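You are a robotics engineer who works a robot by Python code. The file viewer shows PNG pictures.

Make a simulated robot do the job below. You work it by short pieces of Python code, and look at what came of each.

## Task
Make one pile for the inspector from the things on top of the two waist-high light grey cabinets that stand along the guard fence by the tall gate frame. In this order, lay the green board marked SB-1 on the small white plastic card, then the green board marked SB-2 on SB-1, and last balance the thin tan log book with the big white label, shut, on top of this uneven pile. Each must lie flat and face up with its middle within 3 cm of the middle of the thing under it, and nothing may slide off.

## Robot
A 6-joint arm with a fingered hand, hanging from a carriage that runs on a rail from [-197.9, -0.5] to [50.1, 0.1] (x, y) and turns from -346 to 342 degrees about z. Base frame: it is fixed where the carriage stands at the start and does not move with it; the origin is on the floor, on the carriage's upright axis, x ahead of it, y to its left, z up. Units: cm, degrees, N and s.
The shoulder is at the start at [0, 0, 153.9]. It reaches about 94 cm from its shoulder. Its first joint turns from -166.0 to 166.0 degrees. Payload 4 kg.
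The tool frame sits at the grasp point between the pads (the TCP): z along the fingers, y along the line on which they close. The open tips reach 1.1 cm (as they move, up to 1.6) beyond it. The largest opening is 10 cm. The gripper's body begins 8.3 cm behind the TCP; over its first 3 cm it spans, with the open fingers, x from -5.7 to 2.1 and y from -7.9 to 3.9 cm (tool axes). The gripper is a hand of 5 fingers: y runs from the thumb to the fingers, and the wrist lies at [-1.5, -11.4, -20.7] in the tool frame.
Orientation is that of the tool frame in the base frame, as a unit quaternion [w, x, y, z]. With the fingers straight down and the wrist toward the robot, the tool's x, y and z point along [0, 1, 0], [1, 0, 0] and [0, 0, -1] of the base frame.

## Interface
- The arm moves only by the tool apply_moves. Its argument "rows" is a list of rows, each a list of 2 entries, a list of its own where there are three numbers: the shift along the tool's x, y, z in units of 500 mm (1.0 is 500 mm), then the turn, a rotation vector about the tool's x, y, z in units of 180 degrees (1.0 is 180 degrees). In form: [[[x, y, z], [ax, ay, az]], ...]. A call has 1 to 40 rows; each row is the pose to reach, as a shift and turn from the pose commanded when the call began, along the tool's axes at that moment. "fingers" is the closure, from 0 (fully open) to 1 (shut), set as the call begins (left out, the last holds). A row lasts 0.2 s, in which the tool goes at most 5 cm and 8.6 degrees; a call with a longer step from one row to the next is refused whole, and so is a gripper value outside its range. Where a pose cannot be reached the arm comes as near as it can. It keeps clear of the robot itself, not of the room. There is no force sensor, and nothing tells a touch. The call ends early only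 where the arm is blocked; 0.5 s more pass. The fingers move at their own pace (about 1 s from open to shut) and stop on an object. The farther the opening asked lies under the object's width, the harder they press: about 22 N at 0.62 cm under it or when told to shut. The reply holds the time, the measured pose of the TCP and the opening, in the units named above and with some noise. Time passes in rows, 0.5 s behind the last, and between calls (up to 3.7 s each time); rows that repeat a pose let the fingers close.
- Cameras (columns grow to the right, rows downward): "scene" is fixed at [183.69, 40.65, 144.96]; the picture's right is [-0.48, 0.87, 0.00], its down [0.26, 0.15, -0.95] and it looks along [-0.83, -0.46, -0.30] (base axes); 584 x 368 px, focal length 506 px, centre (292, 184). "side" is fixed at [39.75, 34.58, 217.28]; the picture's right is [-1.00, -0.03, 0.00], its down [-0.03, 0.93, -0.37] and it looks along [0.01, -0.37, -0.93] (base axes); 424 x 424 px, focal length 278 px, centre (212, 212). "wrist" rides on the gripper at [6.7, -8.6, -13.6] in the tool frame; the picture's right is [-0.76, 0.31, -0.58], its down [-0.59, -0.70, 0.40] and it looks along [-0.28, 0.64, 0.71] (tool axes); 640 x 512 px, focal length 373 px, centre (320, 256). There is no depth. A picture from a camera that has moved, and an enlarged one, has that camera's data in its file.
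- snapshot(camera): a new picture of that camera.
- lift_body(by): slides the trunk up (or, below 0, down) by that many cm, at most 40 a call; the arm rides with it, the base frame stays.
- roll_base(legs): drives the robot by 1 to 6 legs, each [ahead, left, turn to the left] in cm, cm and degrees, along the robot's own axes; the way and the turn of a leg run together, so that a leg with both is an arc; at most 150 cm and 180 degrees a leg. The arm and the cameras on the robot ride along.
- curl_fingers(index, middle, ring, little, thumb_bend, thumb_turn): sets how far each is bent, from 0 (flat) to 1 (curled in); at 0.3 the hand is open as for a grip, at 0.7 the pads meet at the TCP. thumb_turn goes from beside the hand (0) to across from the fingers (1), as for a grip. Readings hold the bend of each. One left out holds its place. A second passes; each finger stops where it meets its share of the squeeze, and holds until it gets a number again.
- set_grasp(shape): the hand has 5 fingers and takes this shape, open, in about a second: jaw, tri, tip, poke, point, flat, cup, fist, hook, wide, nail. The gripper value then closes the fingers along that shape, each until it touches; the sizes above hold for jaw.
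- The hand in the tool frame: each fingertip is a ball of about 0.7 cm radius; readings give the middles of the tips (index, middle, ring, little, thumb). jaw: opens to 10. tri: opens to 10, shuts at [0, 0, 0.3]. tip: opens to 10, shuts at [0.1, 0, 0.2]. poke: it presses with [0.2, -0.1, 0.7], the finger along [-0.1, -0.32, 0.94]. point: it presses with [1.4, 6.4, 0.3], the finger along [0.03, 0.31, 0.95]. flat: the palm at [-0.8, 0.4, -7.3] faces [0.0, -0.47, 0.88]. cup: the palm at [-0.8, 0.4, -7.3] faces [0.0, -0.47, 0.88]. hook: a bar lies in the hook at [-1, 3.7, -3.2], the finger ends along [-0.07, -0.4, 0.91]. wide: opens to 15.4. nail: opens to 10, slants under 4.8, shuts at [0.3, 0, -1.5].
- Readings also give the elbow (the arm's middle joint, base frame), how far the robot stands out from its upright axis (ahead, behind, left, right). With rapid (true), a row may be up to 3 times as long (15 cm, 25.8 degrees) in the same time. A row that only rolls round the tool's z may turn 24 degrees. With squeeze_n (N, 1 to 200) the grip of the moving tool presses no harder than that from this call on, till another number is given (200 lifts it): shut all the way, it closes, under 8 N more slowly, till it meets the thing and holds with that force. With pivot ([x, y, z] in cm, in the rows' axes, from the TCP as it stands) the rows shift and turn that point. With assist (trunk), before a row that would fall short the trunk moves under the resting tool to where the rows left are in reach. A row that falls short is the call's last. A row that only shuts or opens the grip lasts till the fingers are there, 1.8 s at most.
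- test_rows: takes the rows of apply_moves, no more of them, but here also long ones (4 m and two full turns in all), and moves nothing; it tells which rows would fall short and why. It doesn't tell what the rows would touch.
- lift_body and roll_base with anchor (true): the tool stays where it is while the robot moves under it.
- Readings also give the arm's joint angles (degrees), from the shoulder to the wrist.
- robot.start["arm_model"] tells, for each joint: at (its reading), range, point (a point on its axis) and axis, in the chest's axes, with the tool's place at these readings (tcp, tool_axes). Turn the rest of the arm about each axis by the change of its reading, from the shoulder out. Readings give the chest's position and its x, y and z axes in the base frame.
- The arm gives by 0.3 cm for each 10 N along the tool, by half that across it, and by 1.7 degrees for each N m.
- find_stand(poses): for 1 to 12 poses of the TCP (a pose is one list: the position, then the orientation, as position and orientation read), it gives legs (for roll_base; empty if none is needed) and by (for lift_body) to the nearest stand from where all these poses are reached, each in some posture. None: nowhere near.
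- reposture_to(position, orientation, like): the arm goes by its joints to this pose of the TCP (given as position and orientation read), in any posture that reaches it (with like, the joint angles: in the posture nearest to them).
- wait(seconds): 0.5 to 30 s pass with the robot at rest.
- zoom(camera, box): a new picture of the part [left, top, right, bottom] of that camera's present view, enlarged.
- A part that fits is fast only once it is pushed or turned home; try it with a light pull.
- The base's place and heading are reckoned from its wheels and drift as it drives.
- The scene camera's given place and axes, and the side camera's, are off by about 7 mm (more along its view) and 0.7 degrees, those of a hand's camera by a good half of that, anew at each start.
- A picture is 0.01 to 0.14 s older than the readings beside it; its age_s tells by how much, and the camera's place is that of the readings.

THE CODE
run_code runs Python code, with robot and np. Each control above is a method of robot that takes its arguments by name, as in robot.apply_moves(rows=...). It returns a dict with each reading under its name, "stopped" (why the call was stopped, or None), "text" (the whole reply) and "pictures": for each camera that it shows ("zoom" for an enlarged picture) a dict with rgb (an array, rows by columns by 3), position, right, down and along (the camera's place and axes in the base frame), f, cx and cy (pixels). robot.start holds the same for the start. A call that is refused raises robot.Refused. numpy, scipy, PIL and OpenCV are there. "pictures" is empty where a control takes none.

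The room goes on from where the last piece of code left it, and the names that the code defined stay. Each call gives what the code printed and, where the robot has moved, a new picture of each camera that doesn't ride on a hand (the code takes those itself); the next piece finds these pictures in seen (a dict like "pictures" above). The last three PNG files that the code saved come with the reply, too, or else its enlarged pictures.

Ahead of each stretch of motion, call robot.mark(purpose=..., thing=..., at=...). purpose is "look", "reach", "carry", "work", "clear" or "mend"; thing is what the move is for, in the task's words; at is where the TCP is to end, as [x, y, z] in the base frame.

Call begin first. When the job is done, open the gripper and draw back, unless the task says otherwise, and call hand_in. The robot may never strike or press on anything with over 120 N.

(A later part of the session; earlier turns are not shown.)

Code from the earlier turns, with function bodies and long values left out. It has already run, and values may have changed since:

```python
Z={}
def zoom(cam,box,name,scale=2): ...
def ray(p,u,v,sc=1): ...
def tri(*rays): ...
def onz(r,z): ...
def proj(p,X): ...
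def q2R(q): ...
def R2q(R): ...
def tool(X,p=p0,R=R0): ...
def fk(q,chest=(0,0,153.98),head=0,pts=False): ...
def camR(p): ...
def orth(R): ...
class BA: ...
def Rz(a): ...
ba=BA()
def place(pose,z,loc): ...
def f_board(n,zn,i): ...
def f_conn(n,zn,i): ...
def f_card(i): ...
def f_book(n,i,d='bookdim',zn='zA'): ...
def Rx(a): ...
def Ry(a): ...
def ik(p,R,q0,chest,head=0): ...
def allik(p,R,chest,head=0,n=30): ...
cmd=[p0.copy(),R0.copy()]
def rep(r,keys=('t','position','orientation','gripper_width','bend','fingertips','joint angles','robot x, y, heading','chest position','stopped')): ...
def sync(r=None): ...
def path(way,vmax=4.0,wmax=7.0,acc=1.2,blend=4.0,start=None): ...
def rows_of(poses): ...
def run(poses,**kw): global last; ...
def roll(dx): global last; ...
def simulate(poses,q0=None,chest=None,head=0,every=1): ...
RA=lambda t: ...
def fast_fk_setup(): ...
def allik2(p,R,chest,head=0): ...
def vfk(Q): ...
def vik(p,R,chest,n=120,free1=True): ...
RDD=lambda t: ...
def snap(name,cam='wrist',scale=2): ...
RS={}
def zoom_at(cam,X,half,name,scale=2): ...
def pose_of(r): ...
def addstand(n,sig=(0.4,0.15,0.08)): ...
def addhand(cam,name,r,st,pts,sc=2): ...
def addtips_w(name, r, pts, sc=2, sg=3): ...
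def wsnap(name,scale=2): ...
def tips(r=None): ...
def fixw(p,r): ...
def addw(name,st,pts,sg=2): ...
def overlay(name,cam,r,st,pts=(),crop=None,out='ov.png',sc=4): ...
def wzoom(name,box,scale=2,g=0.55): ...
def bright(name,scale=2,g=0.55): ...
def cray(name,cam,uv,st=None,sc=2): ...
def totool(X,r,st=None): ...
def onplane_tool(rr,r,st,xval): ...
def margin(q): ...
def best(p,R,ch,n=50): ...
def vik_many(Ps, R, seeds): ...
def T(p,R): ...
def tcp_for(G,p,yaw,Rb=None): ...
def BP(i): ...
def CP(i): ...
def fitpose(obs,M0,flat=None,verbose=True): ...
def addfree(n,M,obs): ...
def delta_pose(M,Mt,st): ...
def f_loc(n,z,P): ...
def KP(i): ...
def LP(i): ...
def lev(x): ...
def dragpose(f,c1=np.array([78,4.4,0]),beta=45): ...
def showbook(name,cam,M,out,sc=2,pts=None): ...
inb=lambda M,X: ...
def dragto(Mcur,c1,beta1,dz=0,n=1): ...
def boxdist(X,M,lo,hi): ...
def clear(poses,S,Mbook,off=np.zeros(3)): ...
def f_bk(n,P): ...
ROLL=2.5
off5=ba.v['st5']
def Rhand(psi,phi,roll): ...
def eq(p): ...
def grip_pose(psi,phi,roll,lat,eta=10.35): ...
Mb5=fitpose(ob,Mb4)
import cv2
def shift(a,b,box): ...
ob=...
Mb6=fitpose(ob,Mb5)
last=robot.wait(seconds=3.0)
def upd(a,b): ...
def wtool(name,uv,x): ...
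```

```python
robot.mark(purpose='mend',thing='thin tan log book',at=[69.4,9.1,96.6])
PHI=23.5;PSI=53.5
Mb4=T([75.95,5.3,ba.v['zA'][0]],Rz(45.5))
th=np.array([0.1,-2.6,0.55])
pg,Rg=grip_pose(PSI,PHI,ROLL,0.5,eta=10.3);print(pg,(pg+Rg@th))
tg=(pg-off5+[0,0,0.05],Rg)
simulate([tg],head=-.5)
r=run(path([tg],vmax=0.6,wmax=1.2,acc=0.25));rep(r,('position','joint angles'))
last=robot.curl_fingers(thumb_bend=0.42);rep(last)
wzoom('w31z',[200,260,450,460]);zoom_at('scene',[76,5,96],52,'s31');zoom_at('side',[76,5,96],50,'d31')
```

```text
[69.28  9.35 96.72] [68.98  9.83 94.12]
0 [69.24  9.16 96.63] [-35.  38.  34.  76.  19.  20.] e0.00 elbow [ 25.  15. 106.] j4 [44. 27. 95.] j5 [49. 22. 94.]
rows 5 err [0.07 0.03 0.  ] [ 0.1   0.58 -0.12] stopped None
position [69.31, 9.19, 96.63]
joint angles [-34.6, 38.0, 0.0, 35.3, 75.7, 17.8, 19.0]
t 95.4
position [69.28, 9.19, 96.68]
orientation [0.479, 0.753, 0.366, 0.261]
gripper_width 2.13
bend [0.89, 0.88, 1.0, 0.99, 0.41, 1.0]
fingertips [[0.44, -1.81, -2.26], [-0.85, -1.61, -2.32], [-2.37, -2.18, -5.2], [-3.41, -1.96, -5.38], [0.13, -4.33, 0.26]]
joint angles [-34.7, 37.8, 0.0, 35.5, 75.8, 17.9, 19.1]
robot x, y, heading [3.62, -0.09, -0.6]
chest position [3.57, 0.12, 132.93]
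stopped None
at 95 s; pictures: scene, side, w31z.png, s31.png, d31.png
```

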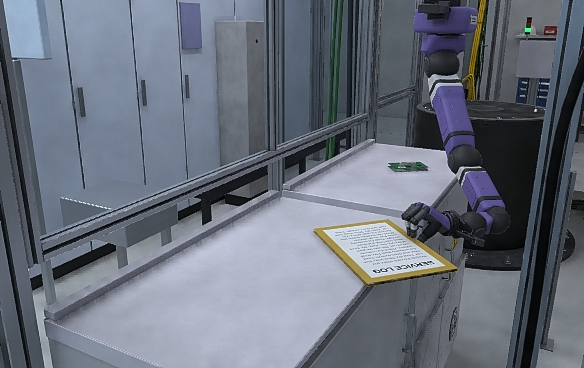

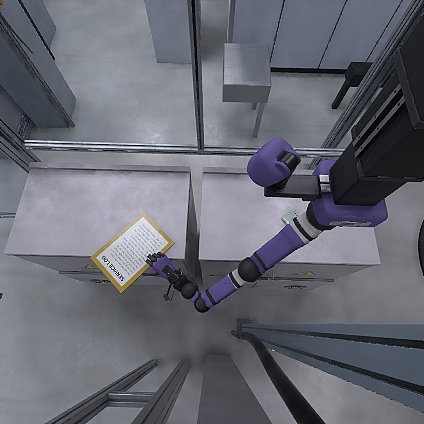

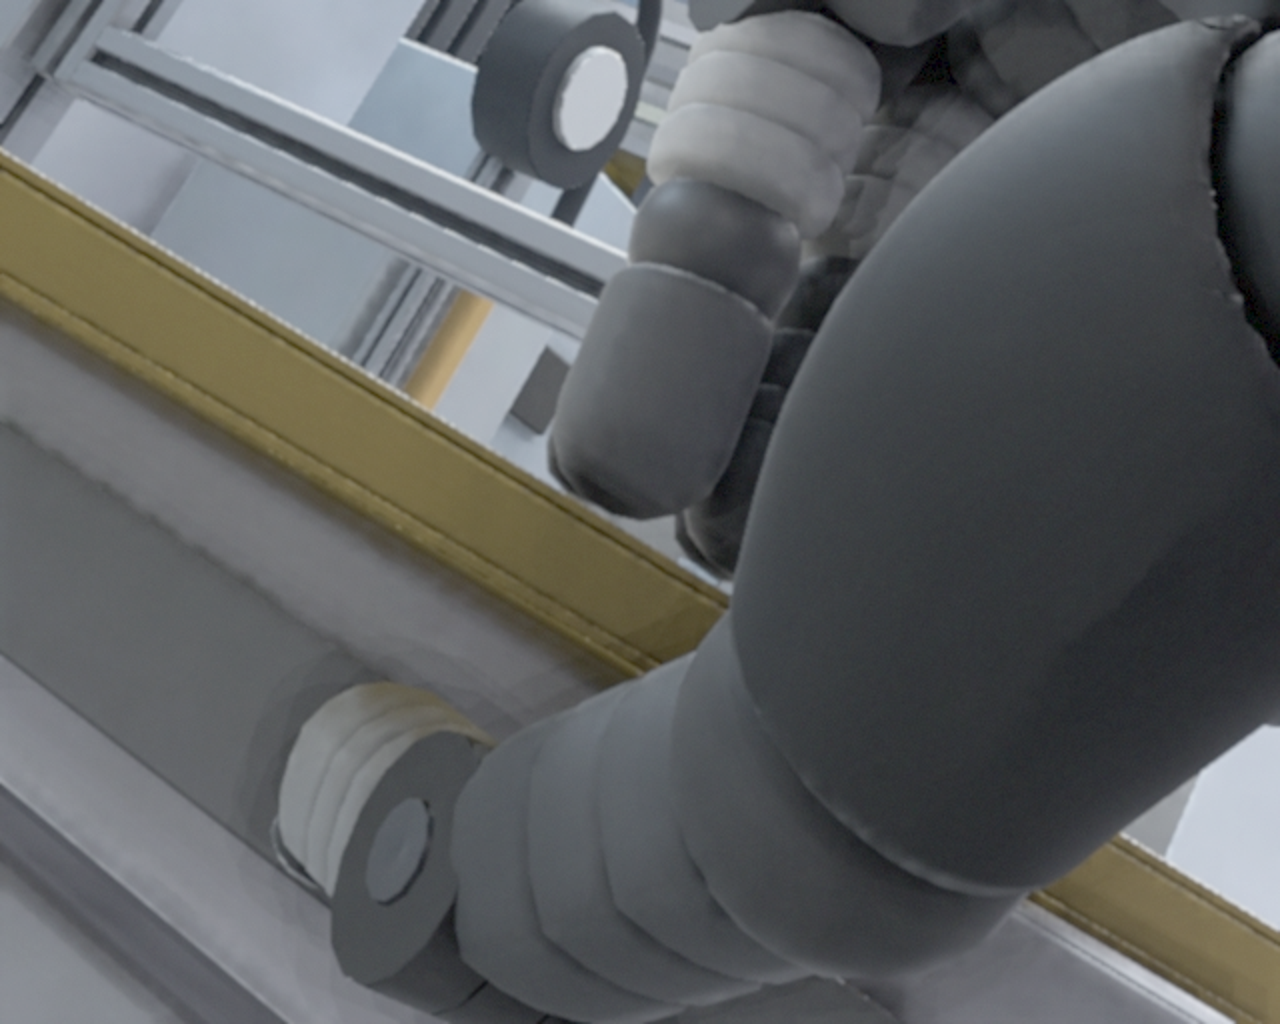

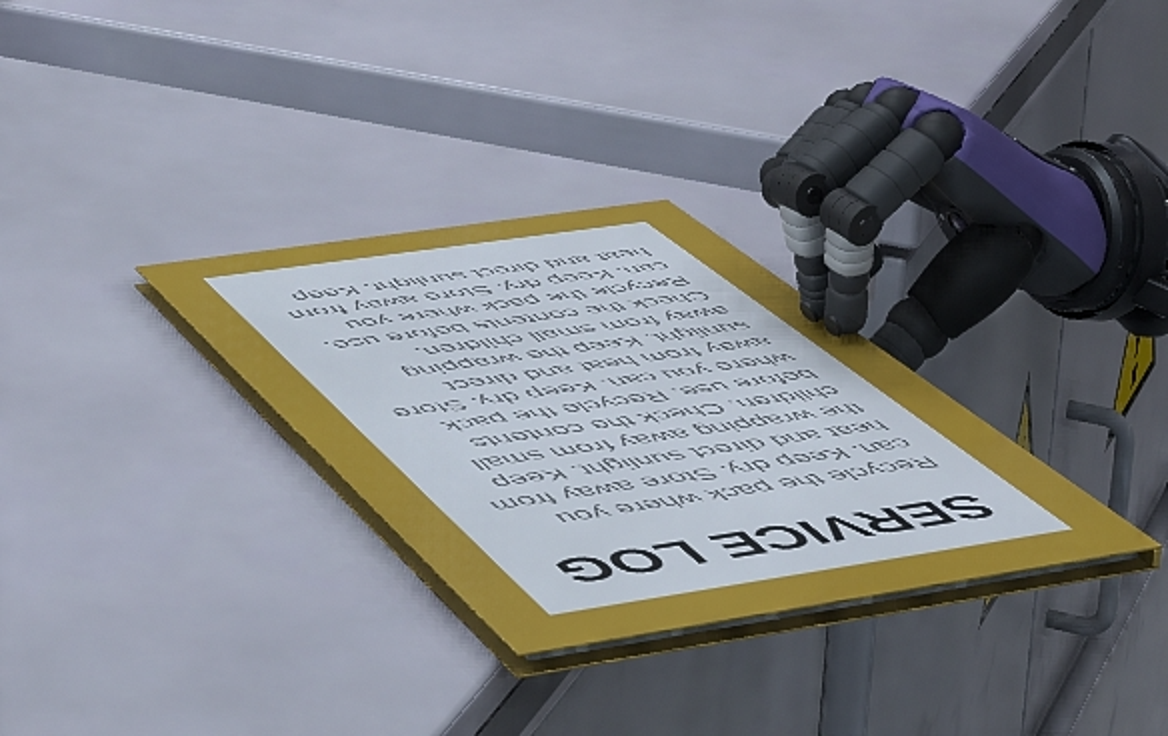

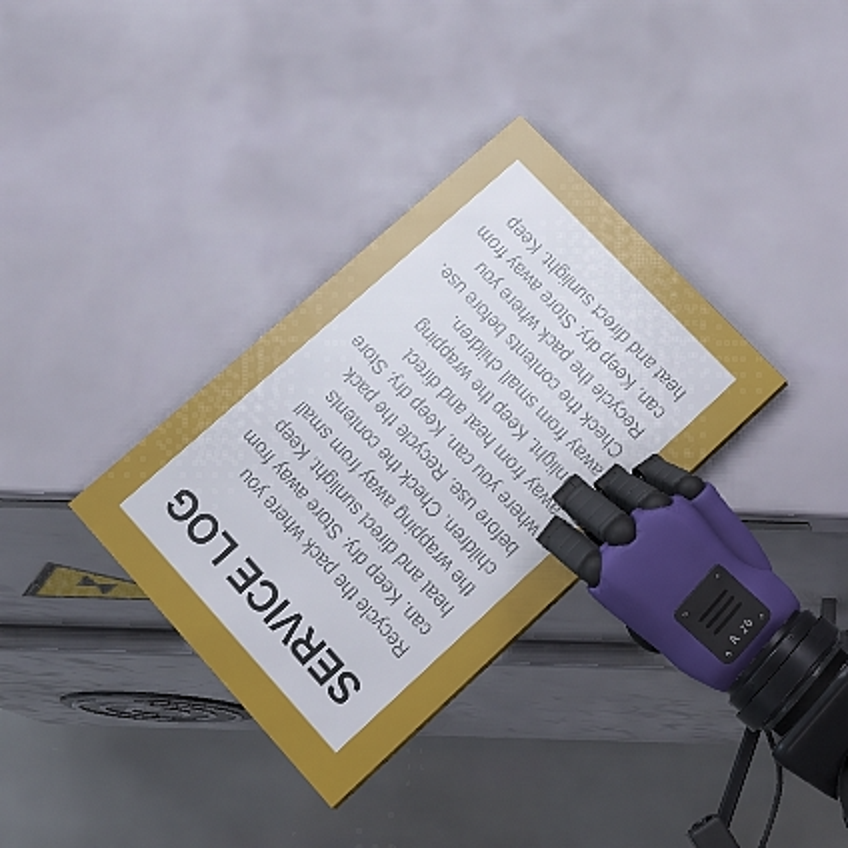

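```python
ob=[('s31','scene',None,uv,KP(i)) for i,uv in enumerate([(520,655),(135,267),(667,200),(1162,546)])]+[('d31','side',None,uv,KP(i)) for i,uv in enumerate([(70,505),(521,116),(788,383),(333,807)])]
Mb7=fitpose(ob,Mb4);Mb7=fitpose(ob,Mb4,flat=94.56);print(inb(Mb7,tips()+off5))
p,R=pose_of(last);Gt=np.linalg.inv(T(p+off5,R))@Mb7;print([(Gt@[x,y,z,1])[:3].round(2) for x,y,z in((-1.3,11,0),(0,0,.4))], p+off5+R@th)
```

```text
pos [76.01  5.67 94.51] ypr [47.49  0.03 -0.05] rms 0.37 max 1.0 sd [0.05 0.03 0.04 0.19 0.13 0.1 ]
pos [76.04  5.68 94.56] ypr [47.48  0.    0.  ] rms 0.49 max 1.0 sd [0.04 0.03 0.1 ]
[[-1.63 10.28  1.54]
 [-2.92 10.12  1.69]
 [-4.75 12.81  2.27]
 [-5.81 12.78  2.5 ]
 [-1.66  8.98 -1.8 ]]
[array([ 0.78, -3.51, -2.25]), array([0.95, 1.33, 7.72])] [69.01  9.87 94.23]
at 95 s; pictures: none, as the robot has not moved
```

```python
last=robot.curl_fingers(thumb_bend=0.66);rep(last,('bend','fingertips','gripper_width'))
wzoom('w32z',[200,260,450,460]);upd('w31z','w32z')
robot.mark(purpose='carry',thing='thin tan log book',at=[-4.0,-4.0,99.0])
r=run(path([(cmd[0]+[0,0,2.8],cmd[1])],vmax=0.6,acc=0.2));rep(r)
wzoom('w33z',[200,260,450,460]);zoom_at('scene',[76,5,97],54,'s33');zoom_at('side',[76,5,97],50,'d33')
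```

```text
bend [0.87, 0.86, 1.0, 0.99, 0.3, 1.0]
fingertips [[0.46, -1.54, -2.06], [-0.91, -1.35, -2.15], [-2.37, -2.18, -5.2], [-3.41, -1.96, -5.38], [-0.03, -2.89, 0.73]]
gripper_width 1.6
  w31z w32z [-10.17  16.2 ] 1.0 up deg -0.57
  w31z w32z [-9.85 15.9 ] 1.0 up deg -0.56
rows 8 err [ 0.02 -0.02  0.  ] [ 0.06  0.09 -0.14] stopped None
t 98.7
position [69.26, 9.14, 99.43]
orientation [0.481, 0.753, 0.365, 0.262]
gripper_width 1.6
bend [0.87, 0.86, 1.0, 0.99, 0.3, 1.0]
fingertips [[0.43, -1.56, -2.08], [-0.87, -1.36, -2.03], [-2.37, -2.18, -5.2], [-3.41, -1.96, -5.38], [-0.03, -2.89, 0.73]]
joint angles [-34.5, 33.7, 0.0, 49.6, 72.8, 15.5, 9.2]
robot x, y, heading [3.62, -0.09, -0.6]
chest position [3.56, 0.11, 132.93]
stopped None
at 99 s; pictures: scene, side, w33z.png, s33.png, d33.png
```

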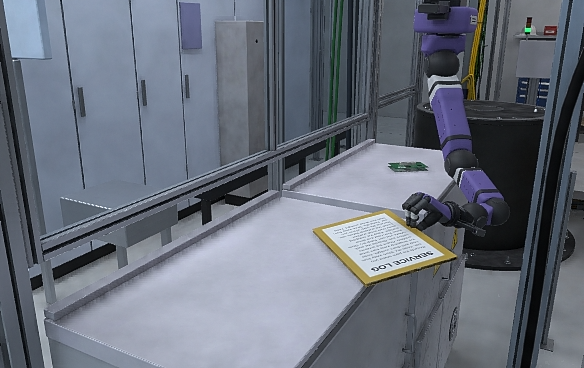

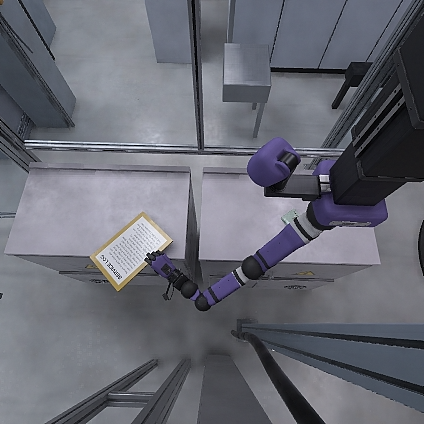

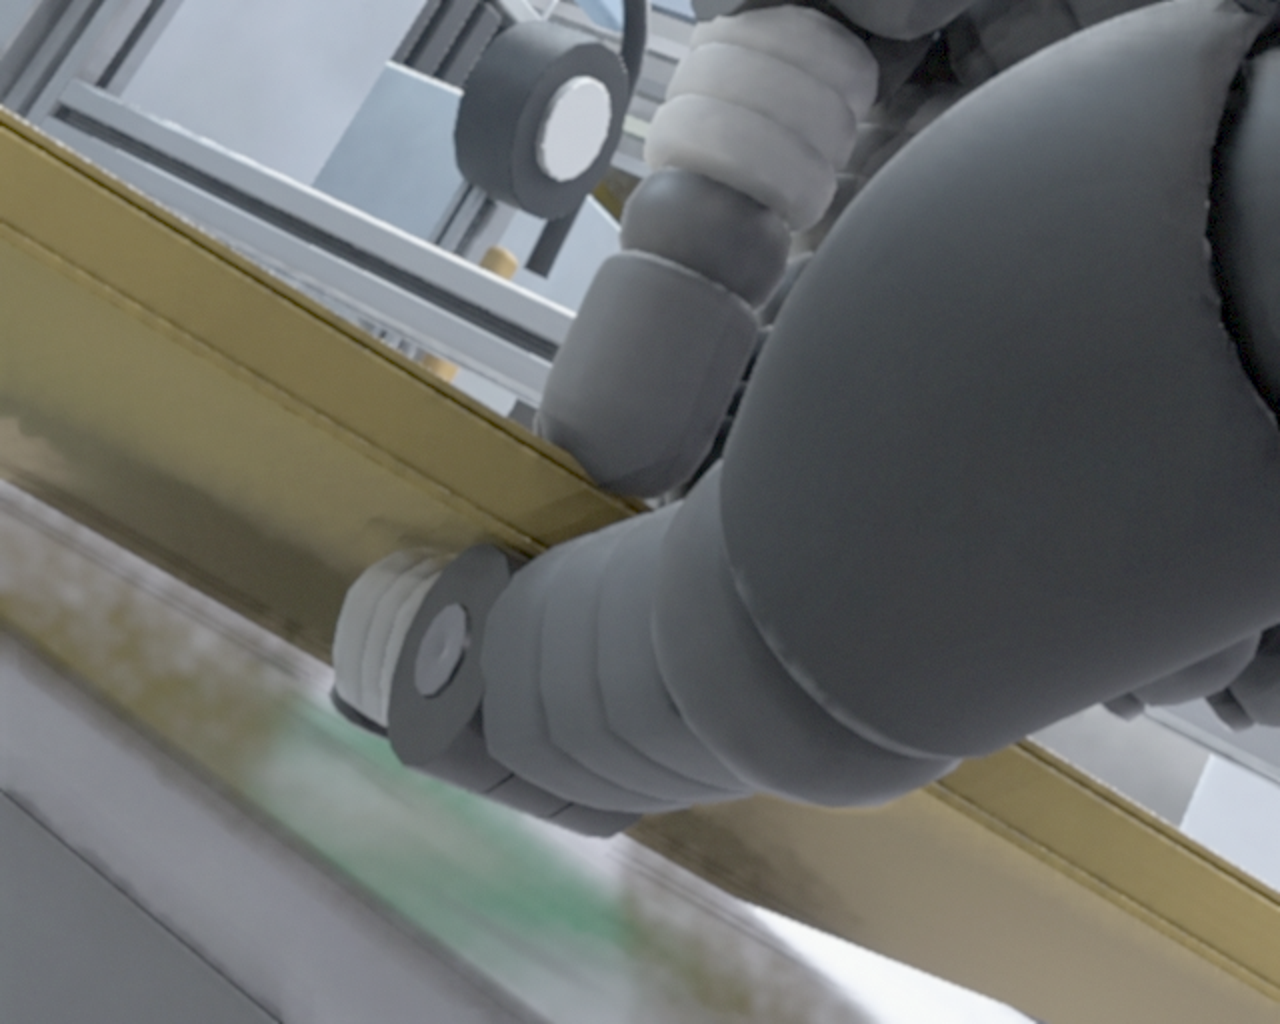

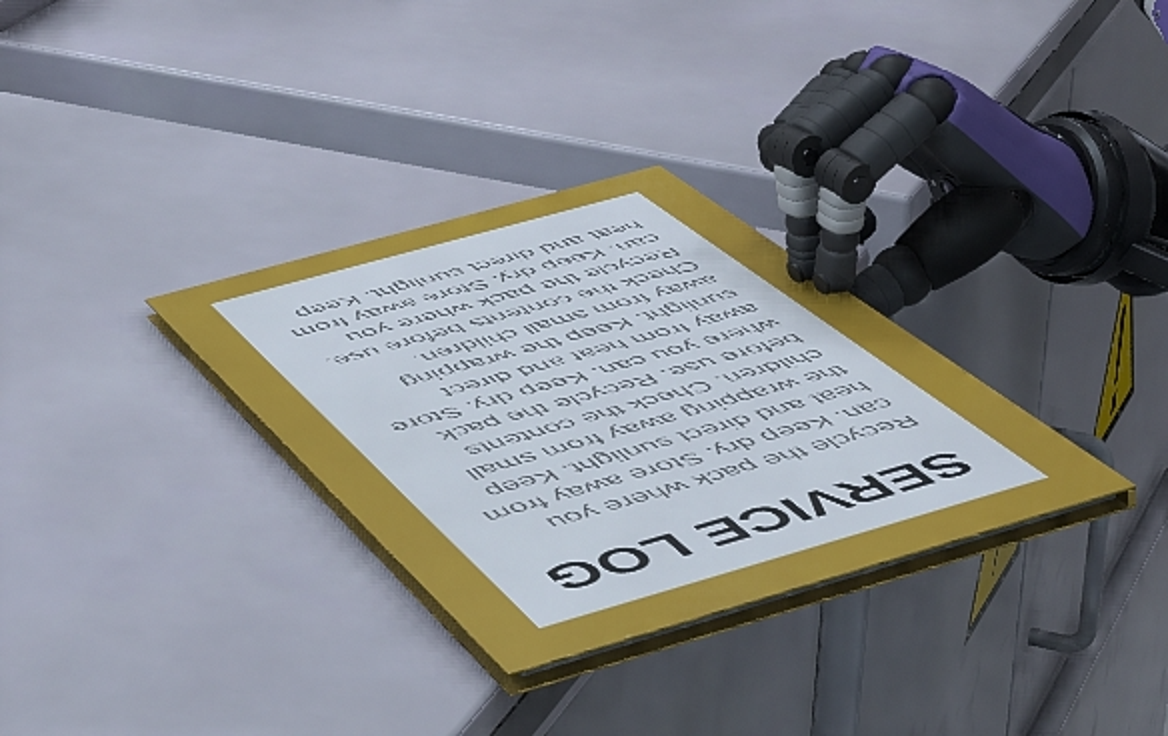

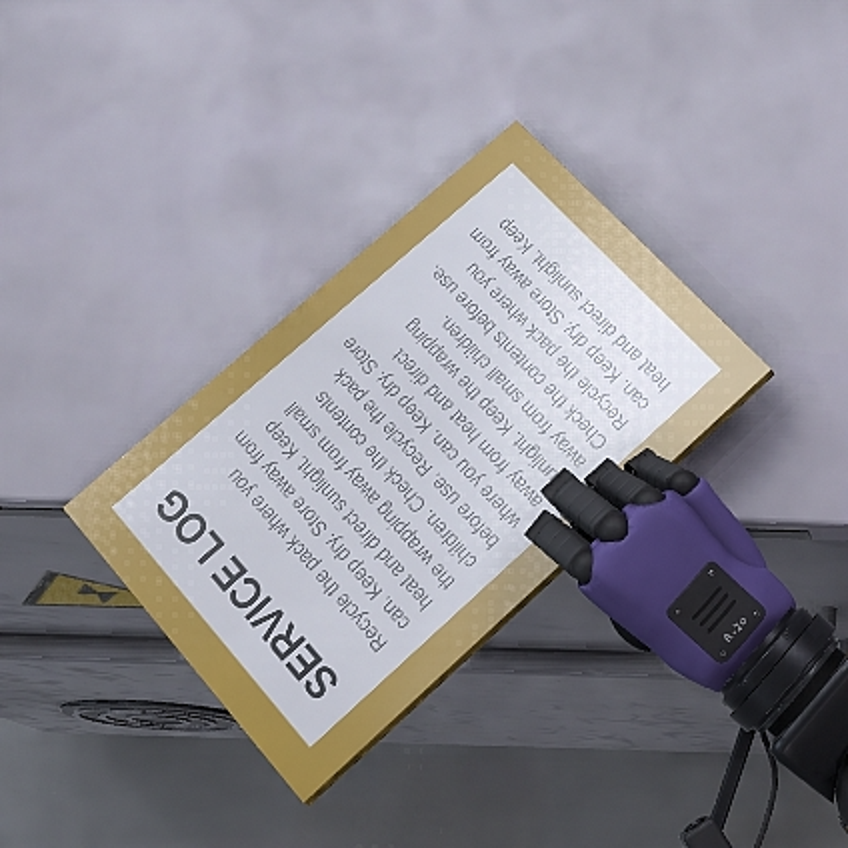

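```python
ob=[('s33','scene',None,uv,KP(i)) for i,uv in enumerate([(510,675),(145,300),(659,166),(1136,487)])]+[('d33','side',None,uv,KP(i)) for i,uv in enumerate([(64,509),(516,120),(773,371),(304,803)])]
Mb8=fitpose(ob,Mb7);print([(Mb8[:3,:3]@(KP(i)*[1,1,0])+Mb8[:3,3]).round(2) for i in range(4)]);print(inb(Mb8,tips()+off5))
ip=wtool('w33z',(441,650),0.8);p,R=pose_of(last);print('IP',ip,inb(Mb8,(p+off5+R@ip)[None]))
Gt=np.linalg.inv(T(p+off5,R))@Mb8;print([(Gt@[x,y,z,1])[:3].round(2) for x,y,z in((-1.3,11,0),(-1.3,11,.8),(-1.3,8.5,0),(0,0,.4))])
bright('w32z');zoom_at('scene',[68,11,98],20,'s33z');bright('s33z')
```

```text
pos [76.36  5.5  96.01] ypr [47.26  0.07  7.73] rms 0.33 max 0.8 sd [0.05 0.03 0.04 0.19 0.14 0.1 ]
[array([94.89,  9.49, 94.51]), array([ 73.85, -13.28,  94.55]), array([57.84,  1.52, 97.51]), array([78.88, 24.28, 97.47])]
[[-1.8  10.65  1.56]
 [-3.09 10.41  1.7 ]
 [-4.94 13.49  1.73]
 [-5.99 13.49  1.96]
 [-1.94  8.29 -0.51]]
IP [ 0.8  -3.76 -1.33] [[-1.35 10.58 -0.76]]
[array([ 0.92, -3.15, -1.93]), array([ 0.94, -2.38, -2.15]), array([ 0.64, -2.46,  0.46]), array([1.  , 0.27, 8.62])]
at 99 s; pictures: w32z.png, s33z.png
```

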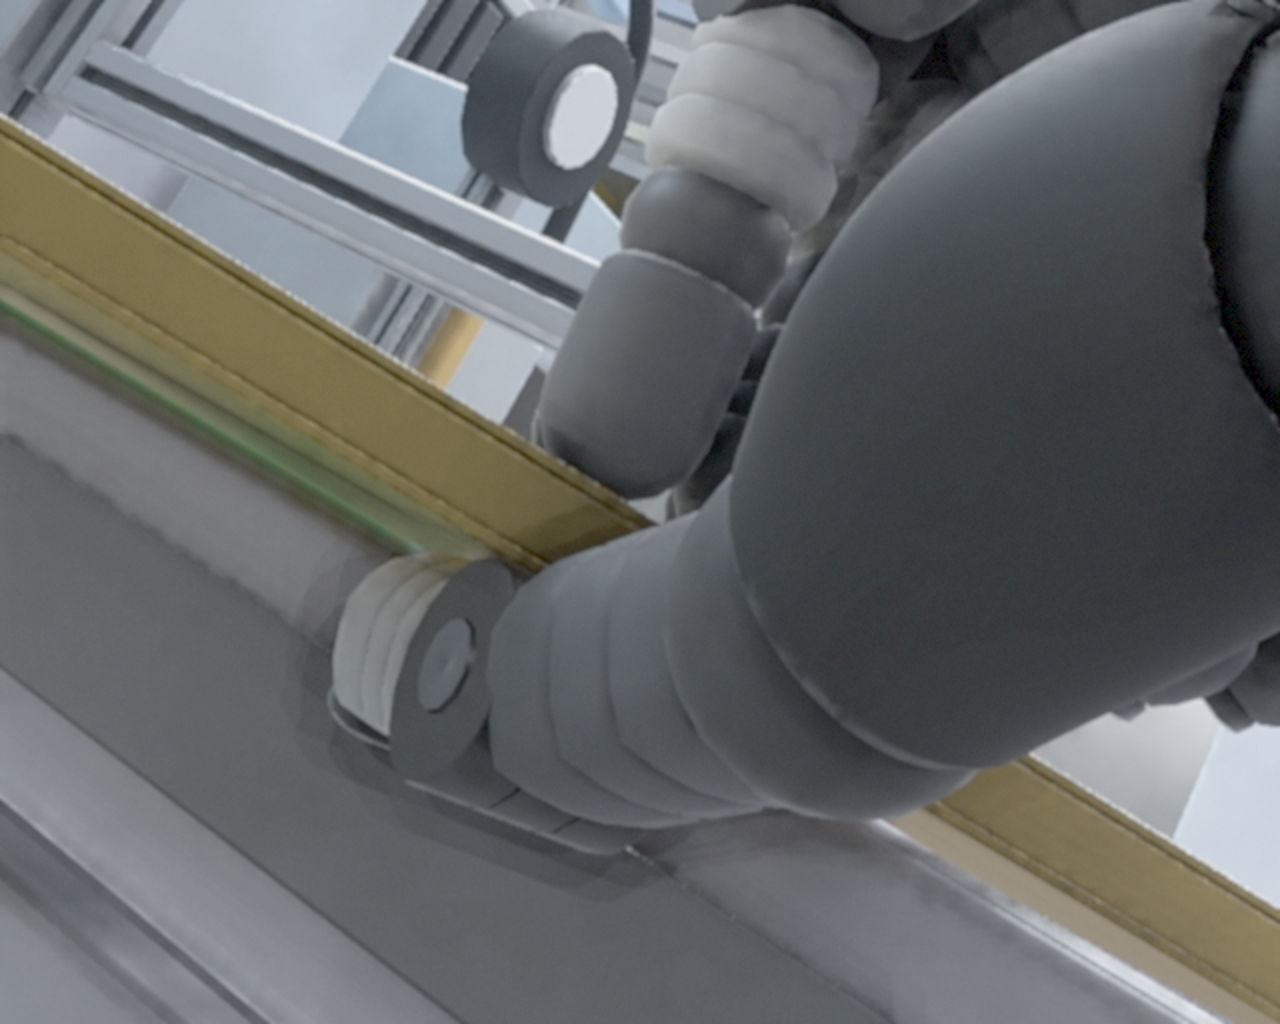

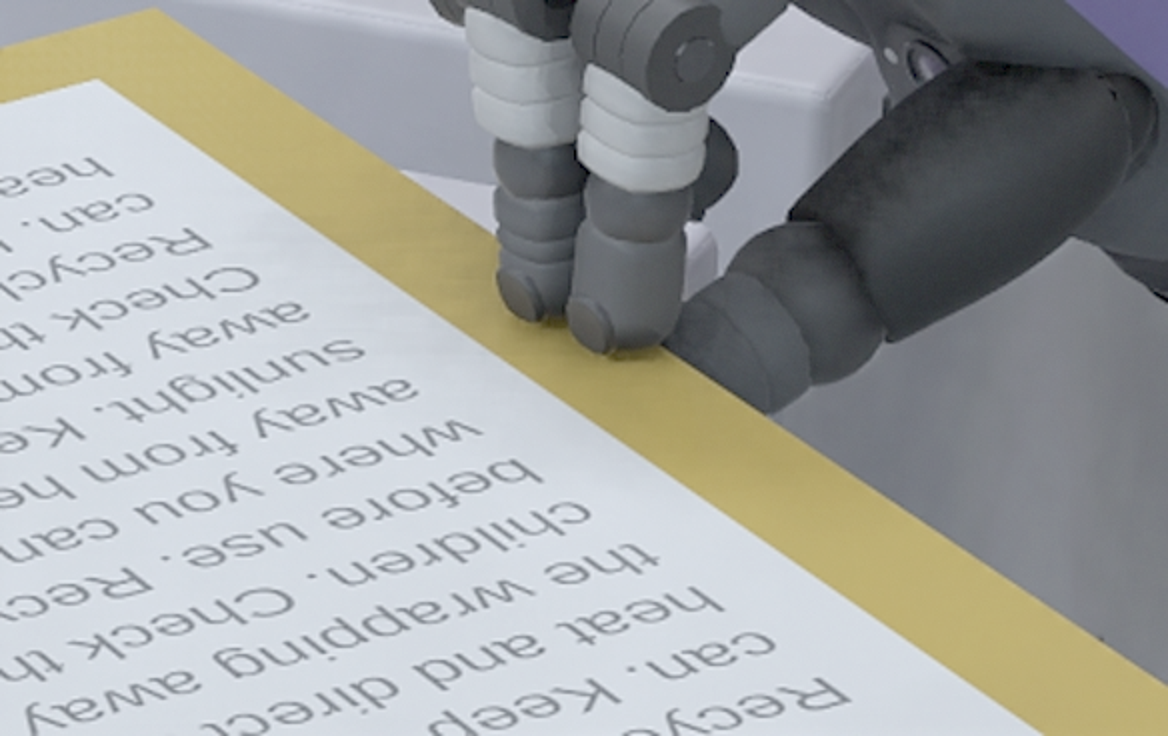

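```python
r=run(path([(cmd[0]+[0,0,1.5],cmd[1])],vmax=0.5,acc=0.2));rep(r)
wzoom('w34z',[200,260,450,460]);zoom_at('scene',[76,5,98],54,'s34');zoom_at('side',[76,5,97],50,'d34')
def feat(a,b,box):
    s,c=shift(a,b,box);print(a,b,s,c,'up deg %.2f'%np.degrees(s@[0.55,-0.83]/(2*Z[a]['f'])))
feat('w24z','w27z',(250,3,315,62));feat('w31z','w33z',(235,3,315,95));feat('w33z','w34z',(228,10,305,110))
```

```text
rows 5 err [ 0.01 -0.02 -0.13] [ 0.25  0.26 -0.04] stopped None
t 100.1
position [69.25, 9.14, 100.8]
orientation [0.479, 0.754, 0.366, 0.262]
gripper_width 1.59
bend [0.87, 0.86, 1.0, 0.99, 0.67, 1.0]
fingertips [[0.46, -1.51, -2.02], [-0.94, -1.37, -1.91], [-2.37, -2.18, -5.2], [-3.41, -1.96, -5.38], [0.16, -2.9, 0.78]]
joint angles [-34.5, 32.6, 0.0, 54.8, 71.7, 14.1, 5.1]
robot x, y, heading [3.62, -0.09, -0.6]
chest position [3.56, 0.11, 132.93]
stopped None
w24z w27z [-8.31 14.59] 1.0 up deg -0.50
w31z w33z [-15.96  29.19] 0.96 up deg -0.99
w33z w34z [-3.39  5.2 ] 0.98 up deg -0.19
at 100 s; pictures: scene, side, w34z.png, s34.png, d34.png
```

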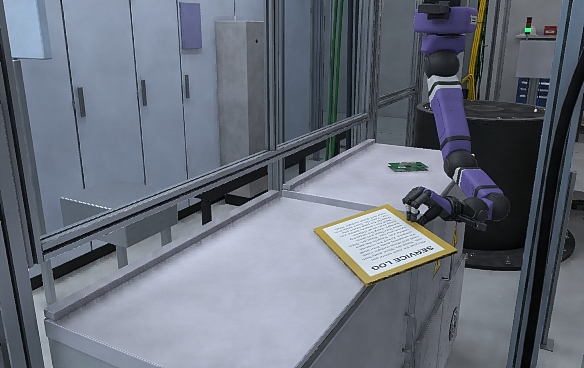

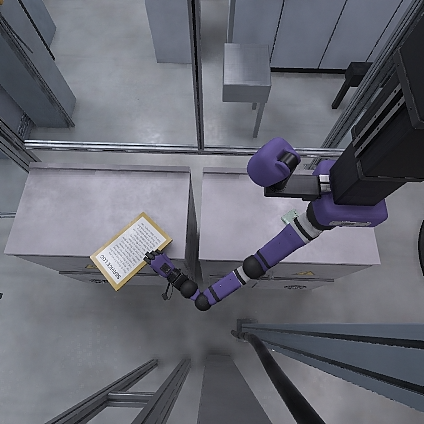

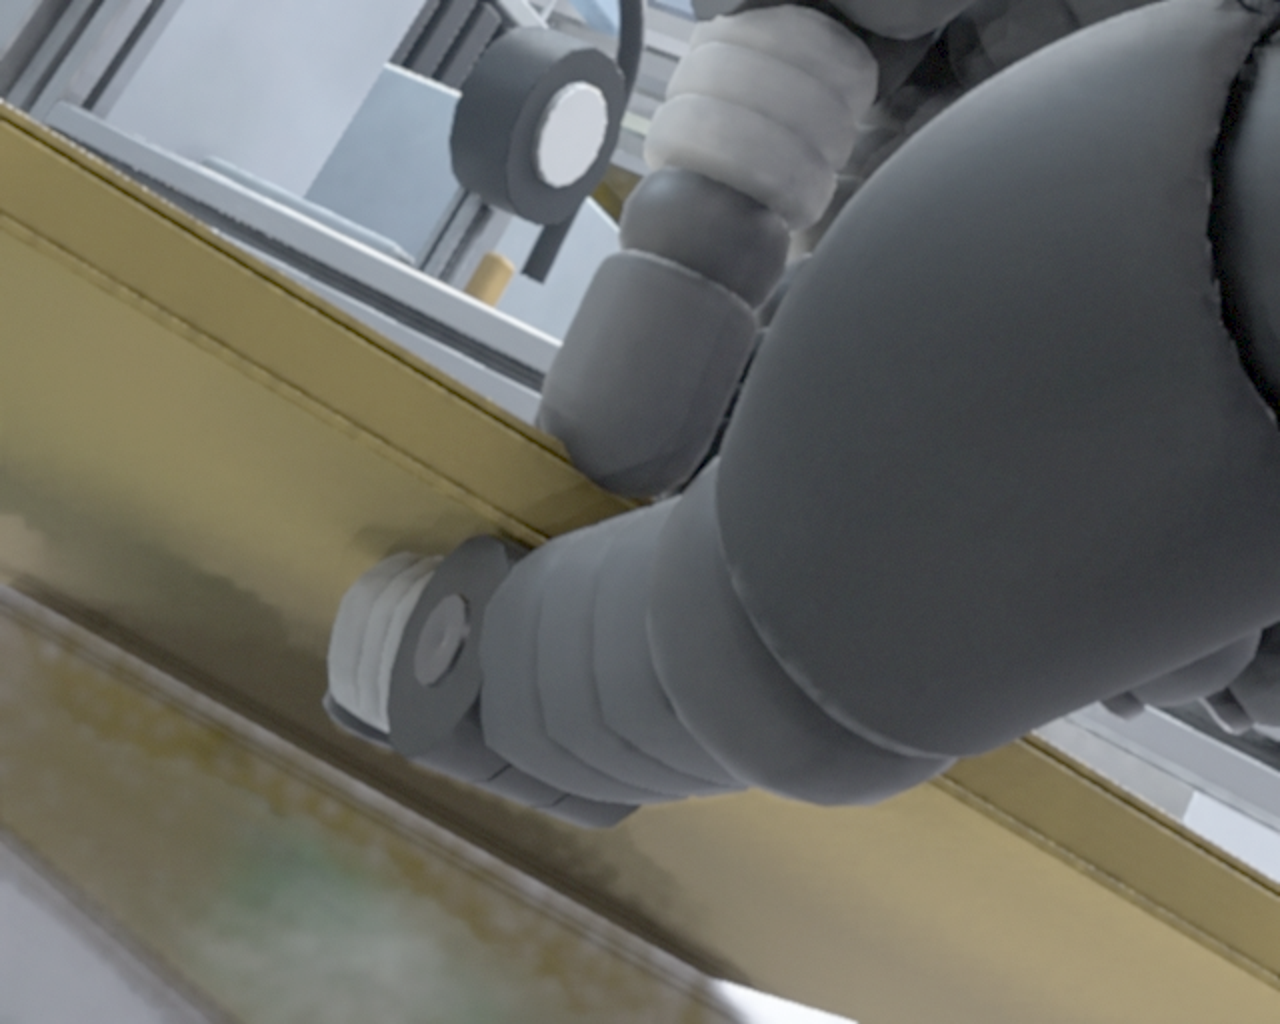

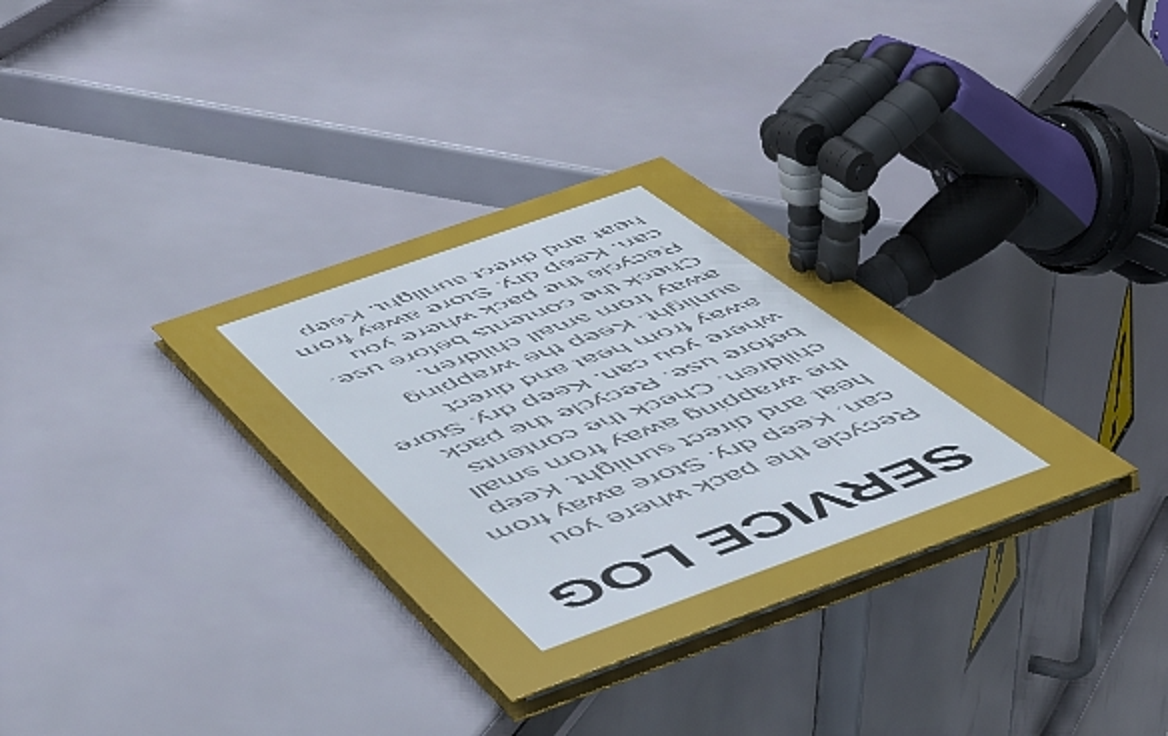

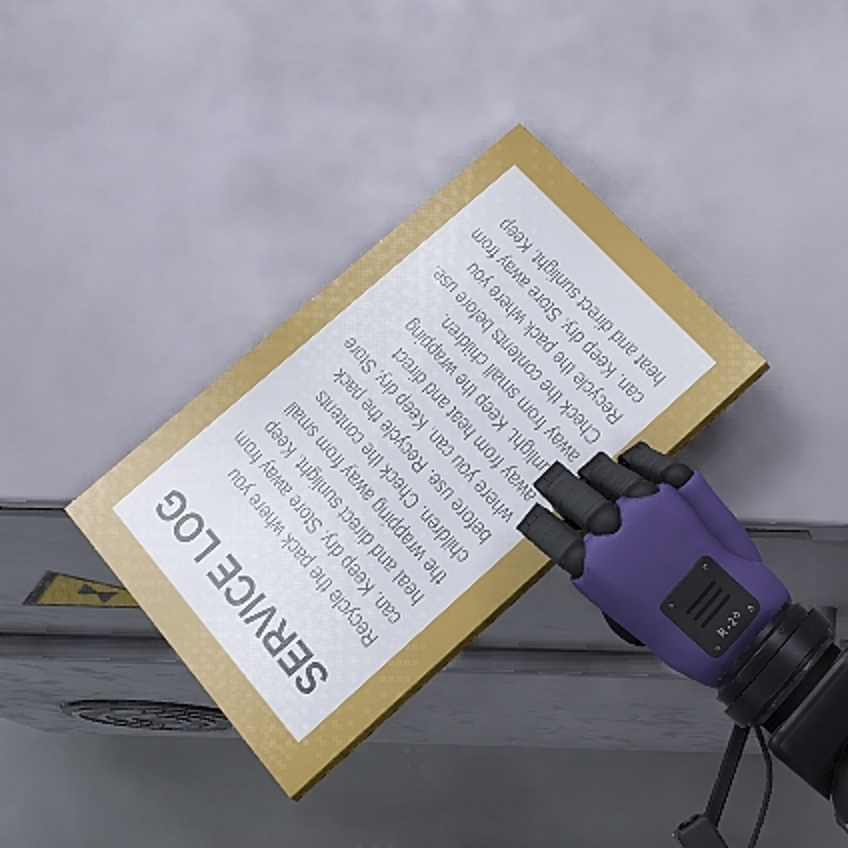

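```python
ob=[('s34','scene',None,uv,KP(i)) for i,uv in enumerate([(511,701),(151,328),(662,157),(1139,470)])]+[('d34','side',None,uv,KP(i)) for i,uv in enumerate([(66,509),(519,123),(768,362),(292,798)])]
ob+=[('s34','scene',None,uv,LP(i)) for i,uv in enumerate([(541,651),(216,327),(640,186),(1051,464)])]+[('d34','side',None,uv,LP(i)) for i,uv in enumerate([(112,509),(515,165),(715,363),(299,742)])]
Mb9=fitpose(ob,Mb8);print([(Mb9[:3,:3]@(KP(i)*[1,1,0])+Mb9[:3,3]).round(2) for i in range(4)]);print(inb(Mb9,tips()+off5))
ip=wtool('w34z',(441,639),0.85);p,R=pose_of(last);print('IP',ip,inb(Mb9,(p+off5+R@ip)[None]))
zoom_at('scene',[68,11,99],15,'s34z');bright('s34z');zoom_at('scene',[90,4,95],20,'s34y');bright('s34y')
```

```text
pos [76.31  5.58 96.83] ypr [46.96 -0.   11.95] rms 0.43 max 0.9 sd [0.03 0.02 0.03 0.15 0.1  0.08]
[array([94.76,  9.56, 94.55]), array([ 73.6 , -13.1 ,  94.55]), array([57.87,  1.59, 99.1 ]), array([79.03, 24.25, 99.1 ])]
[[-1.84 10.71  1.38]
 [-3.22 10.4   1.47]
 [-5.04 13.6   1.33]
 [-6.1  13.6   1.56]
 [-1.81  8.24 -0.56]]
IP [ 0.85 -3.71 -1.36] [[-1.39 10.57 -0.9 ]]
at 100 s; pictures: s34z.png, s34y.png
```

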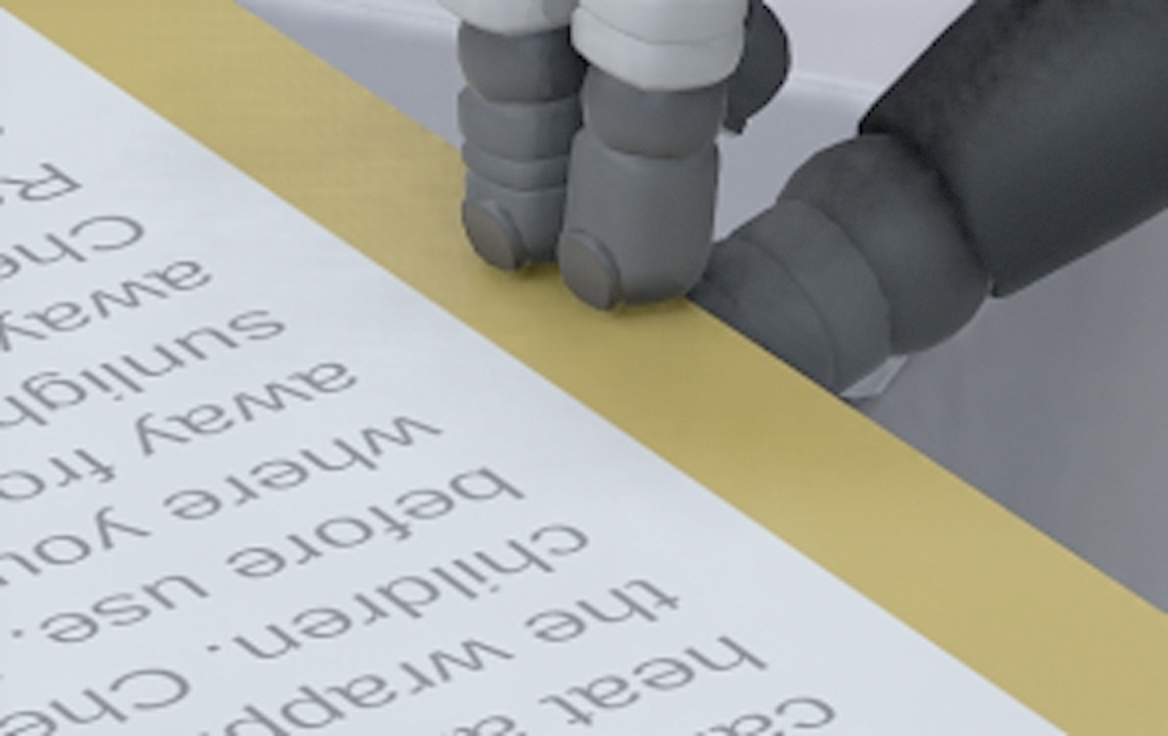

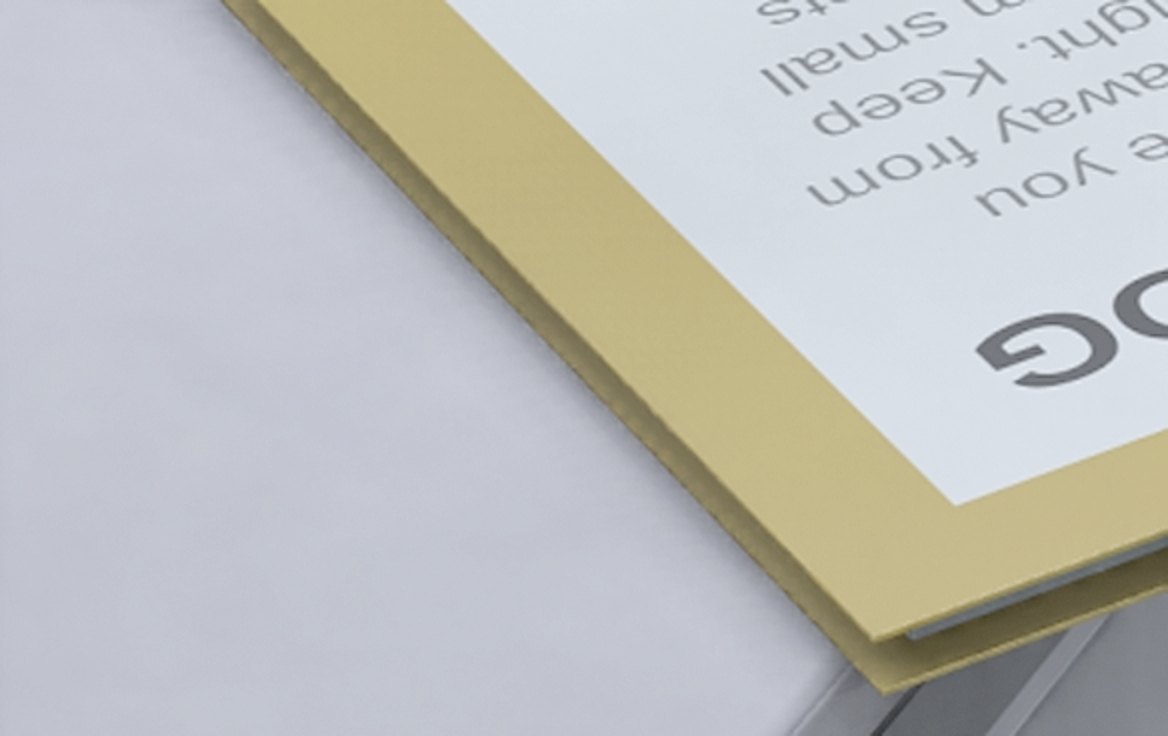

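```python
r=run(path([(cmd[0]+[0,0,1.6],cmd[1])],vmax=0.5,acc=0.2));rep(r)
wzoom('w35z',[200,260,450,460]);zoom_at('scene',[76,5,98],54,'s35');zoom_at('scene',[68,11,100.5],15,'s35z');bright('s35z')
feat('w34z','w35z',(226,12,303,112))
```

```text
rows 6 err [-0.09  0.03  0.08] [0.04 0.33 0.  ] stopped None
t 101.8
position [69.15, 9.19, 102.61]
orientation [0.48, 0.753, 0.367, 0.261]
gripper_width 1.68
bend [0.87, 0.86, 1.0, 0.99, 0.69, 1.0]
fingertips [[0.41, -1.43, -2.09], [-1.02, -1.4, -2.06], [-2.37, -2.18, -5.2], [-3.41, -1.96, -5.38], [0.01, -2.91, 0.77]]
joint angles [-34.5, 31.6, 0.0, 60.3, 70.5, 12.6, 0.6]
robot x, y, heading [3.62, -0.09, -0.6]
chest position [3.55, 0.11, 132.93]
stopped None
w34z w35z [-3.29 10.83] 0.98 up deg -0.32
at 102 s; pictures: scene, side, w35z.png, s35.png, s35z.png
```

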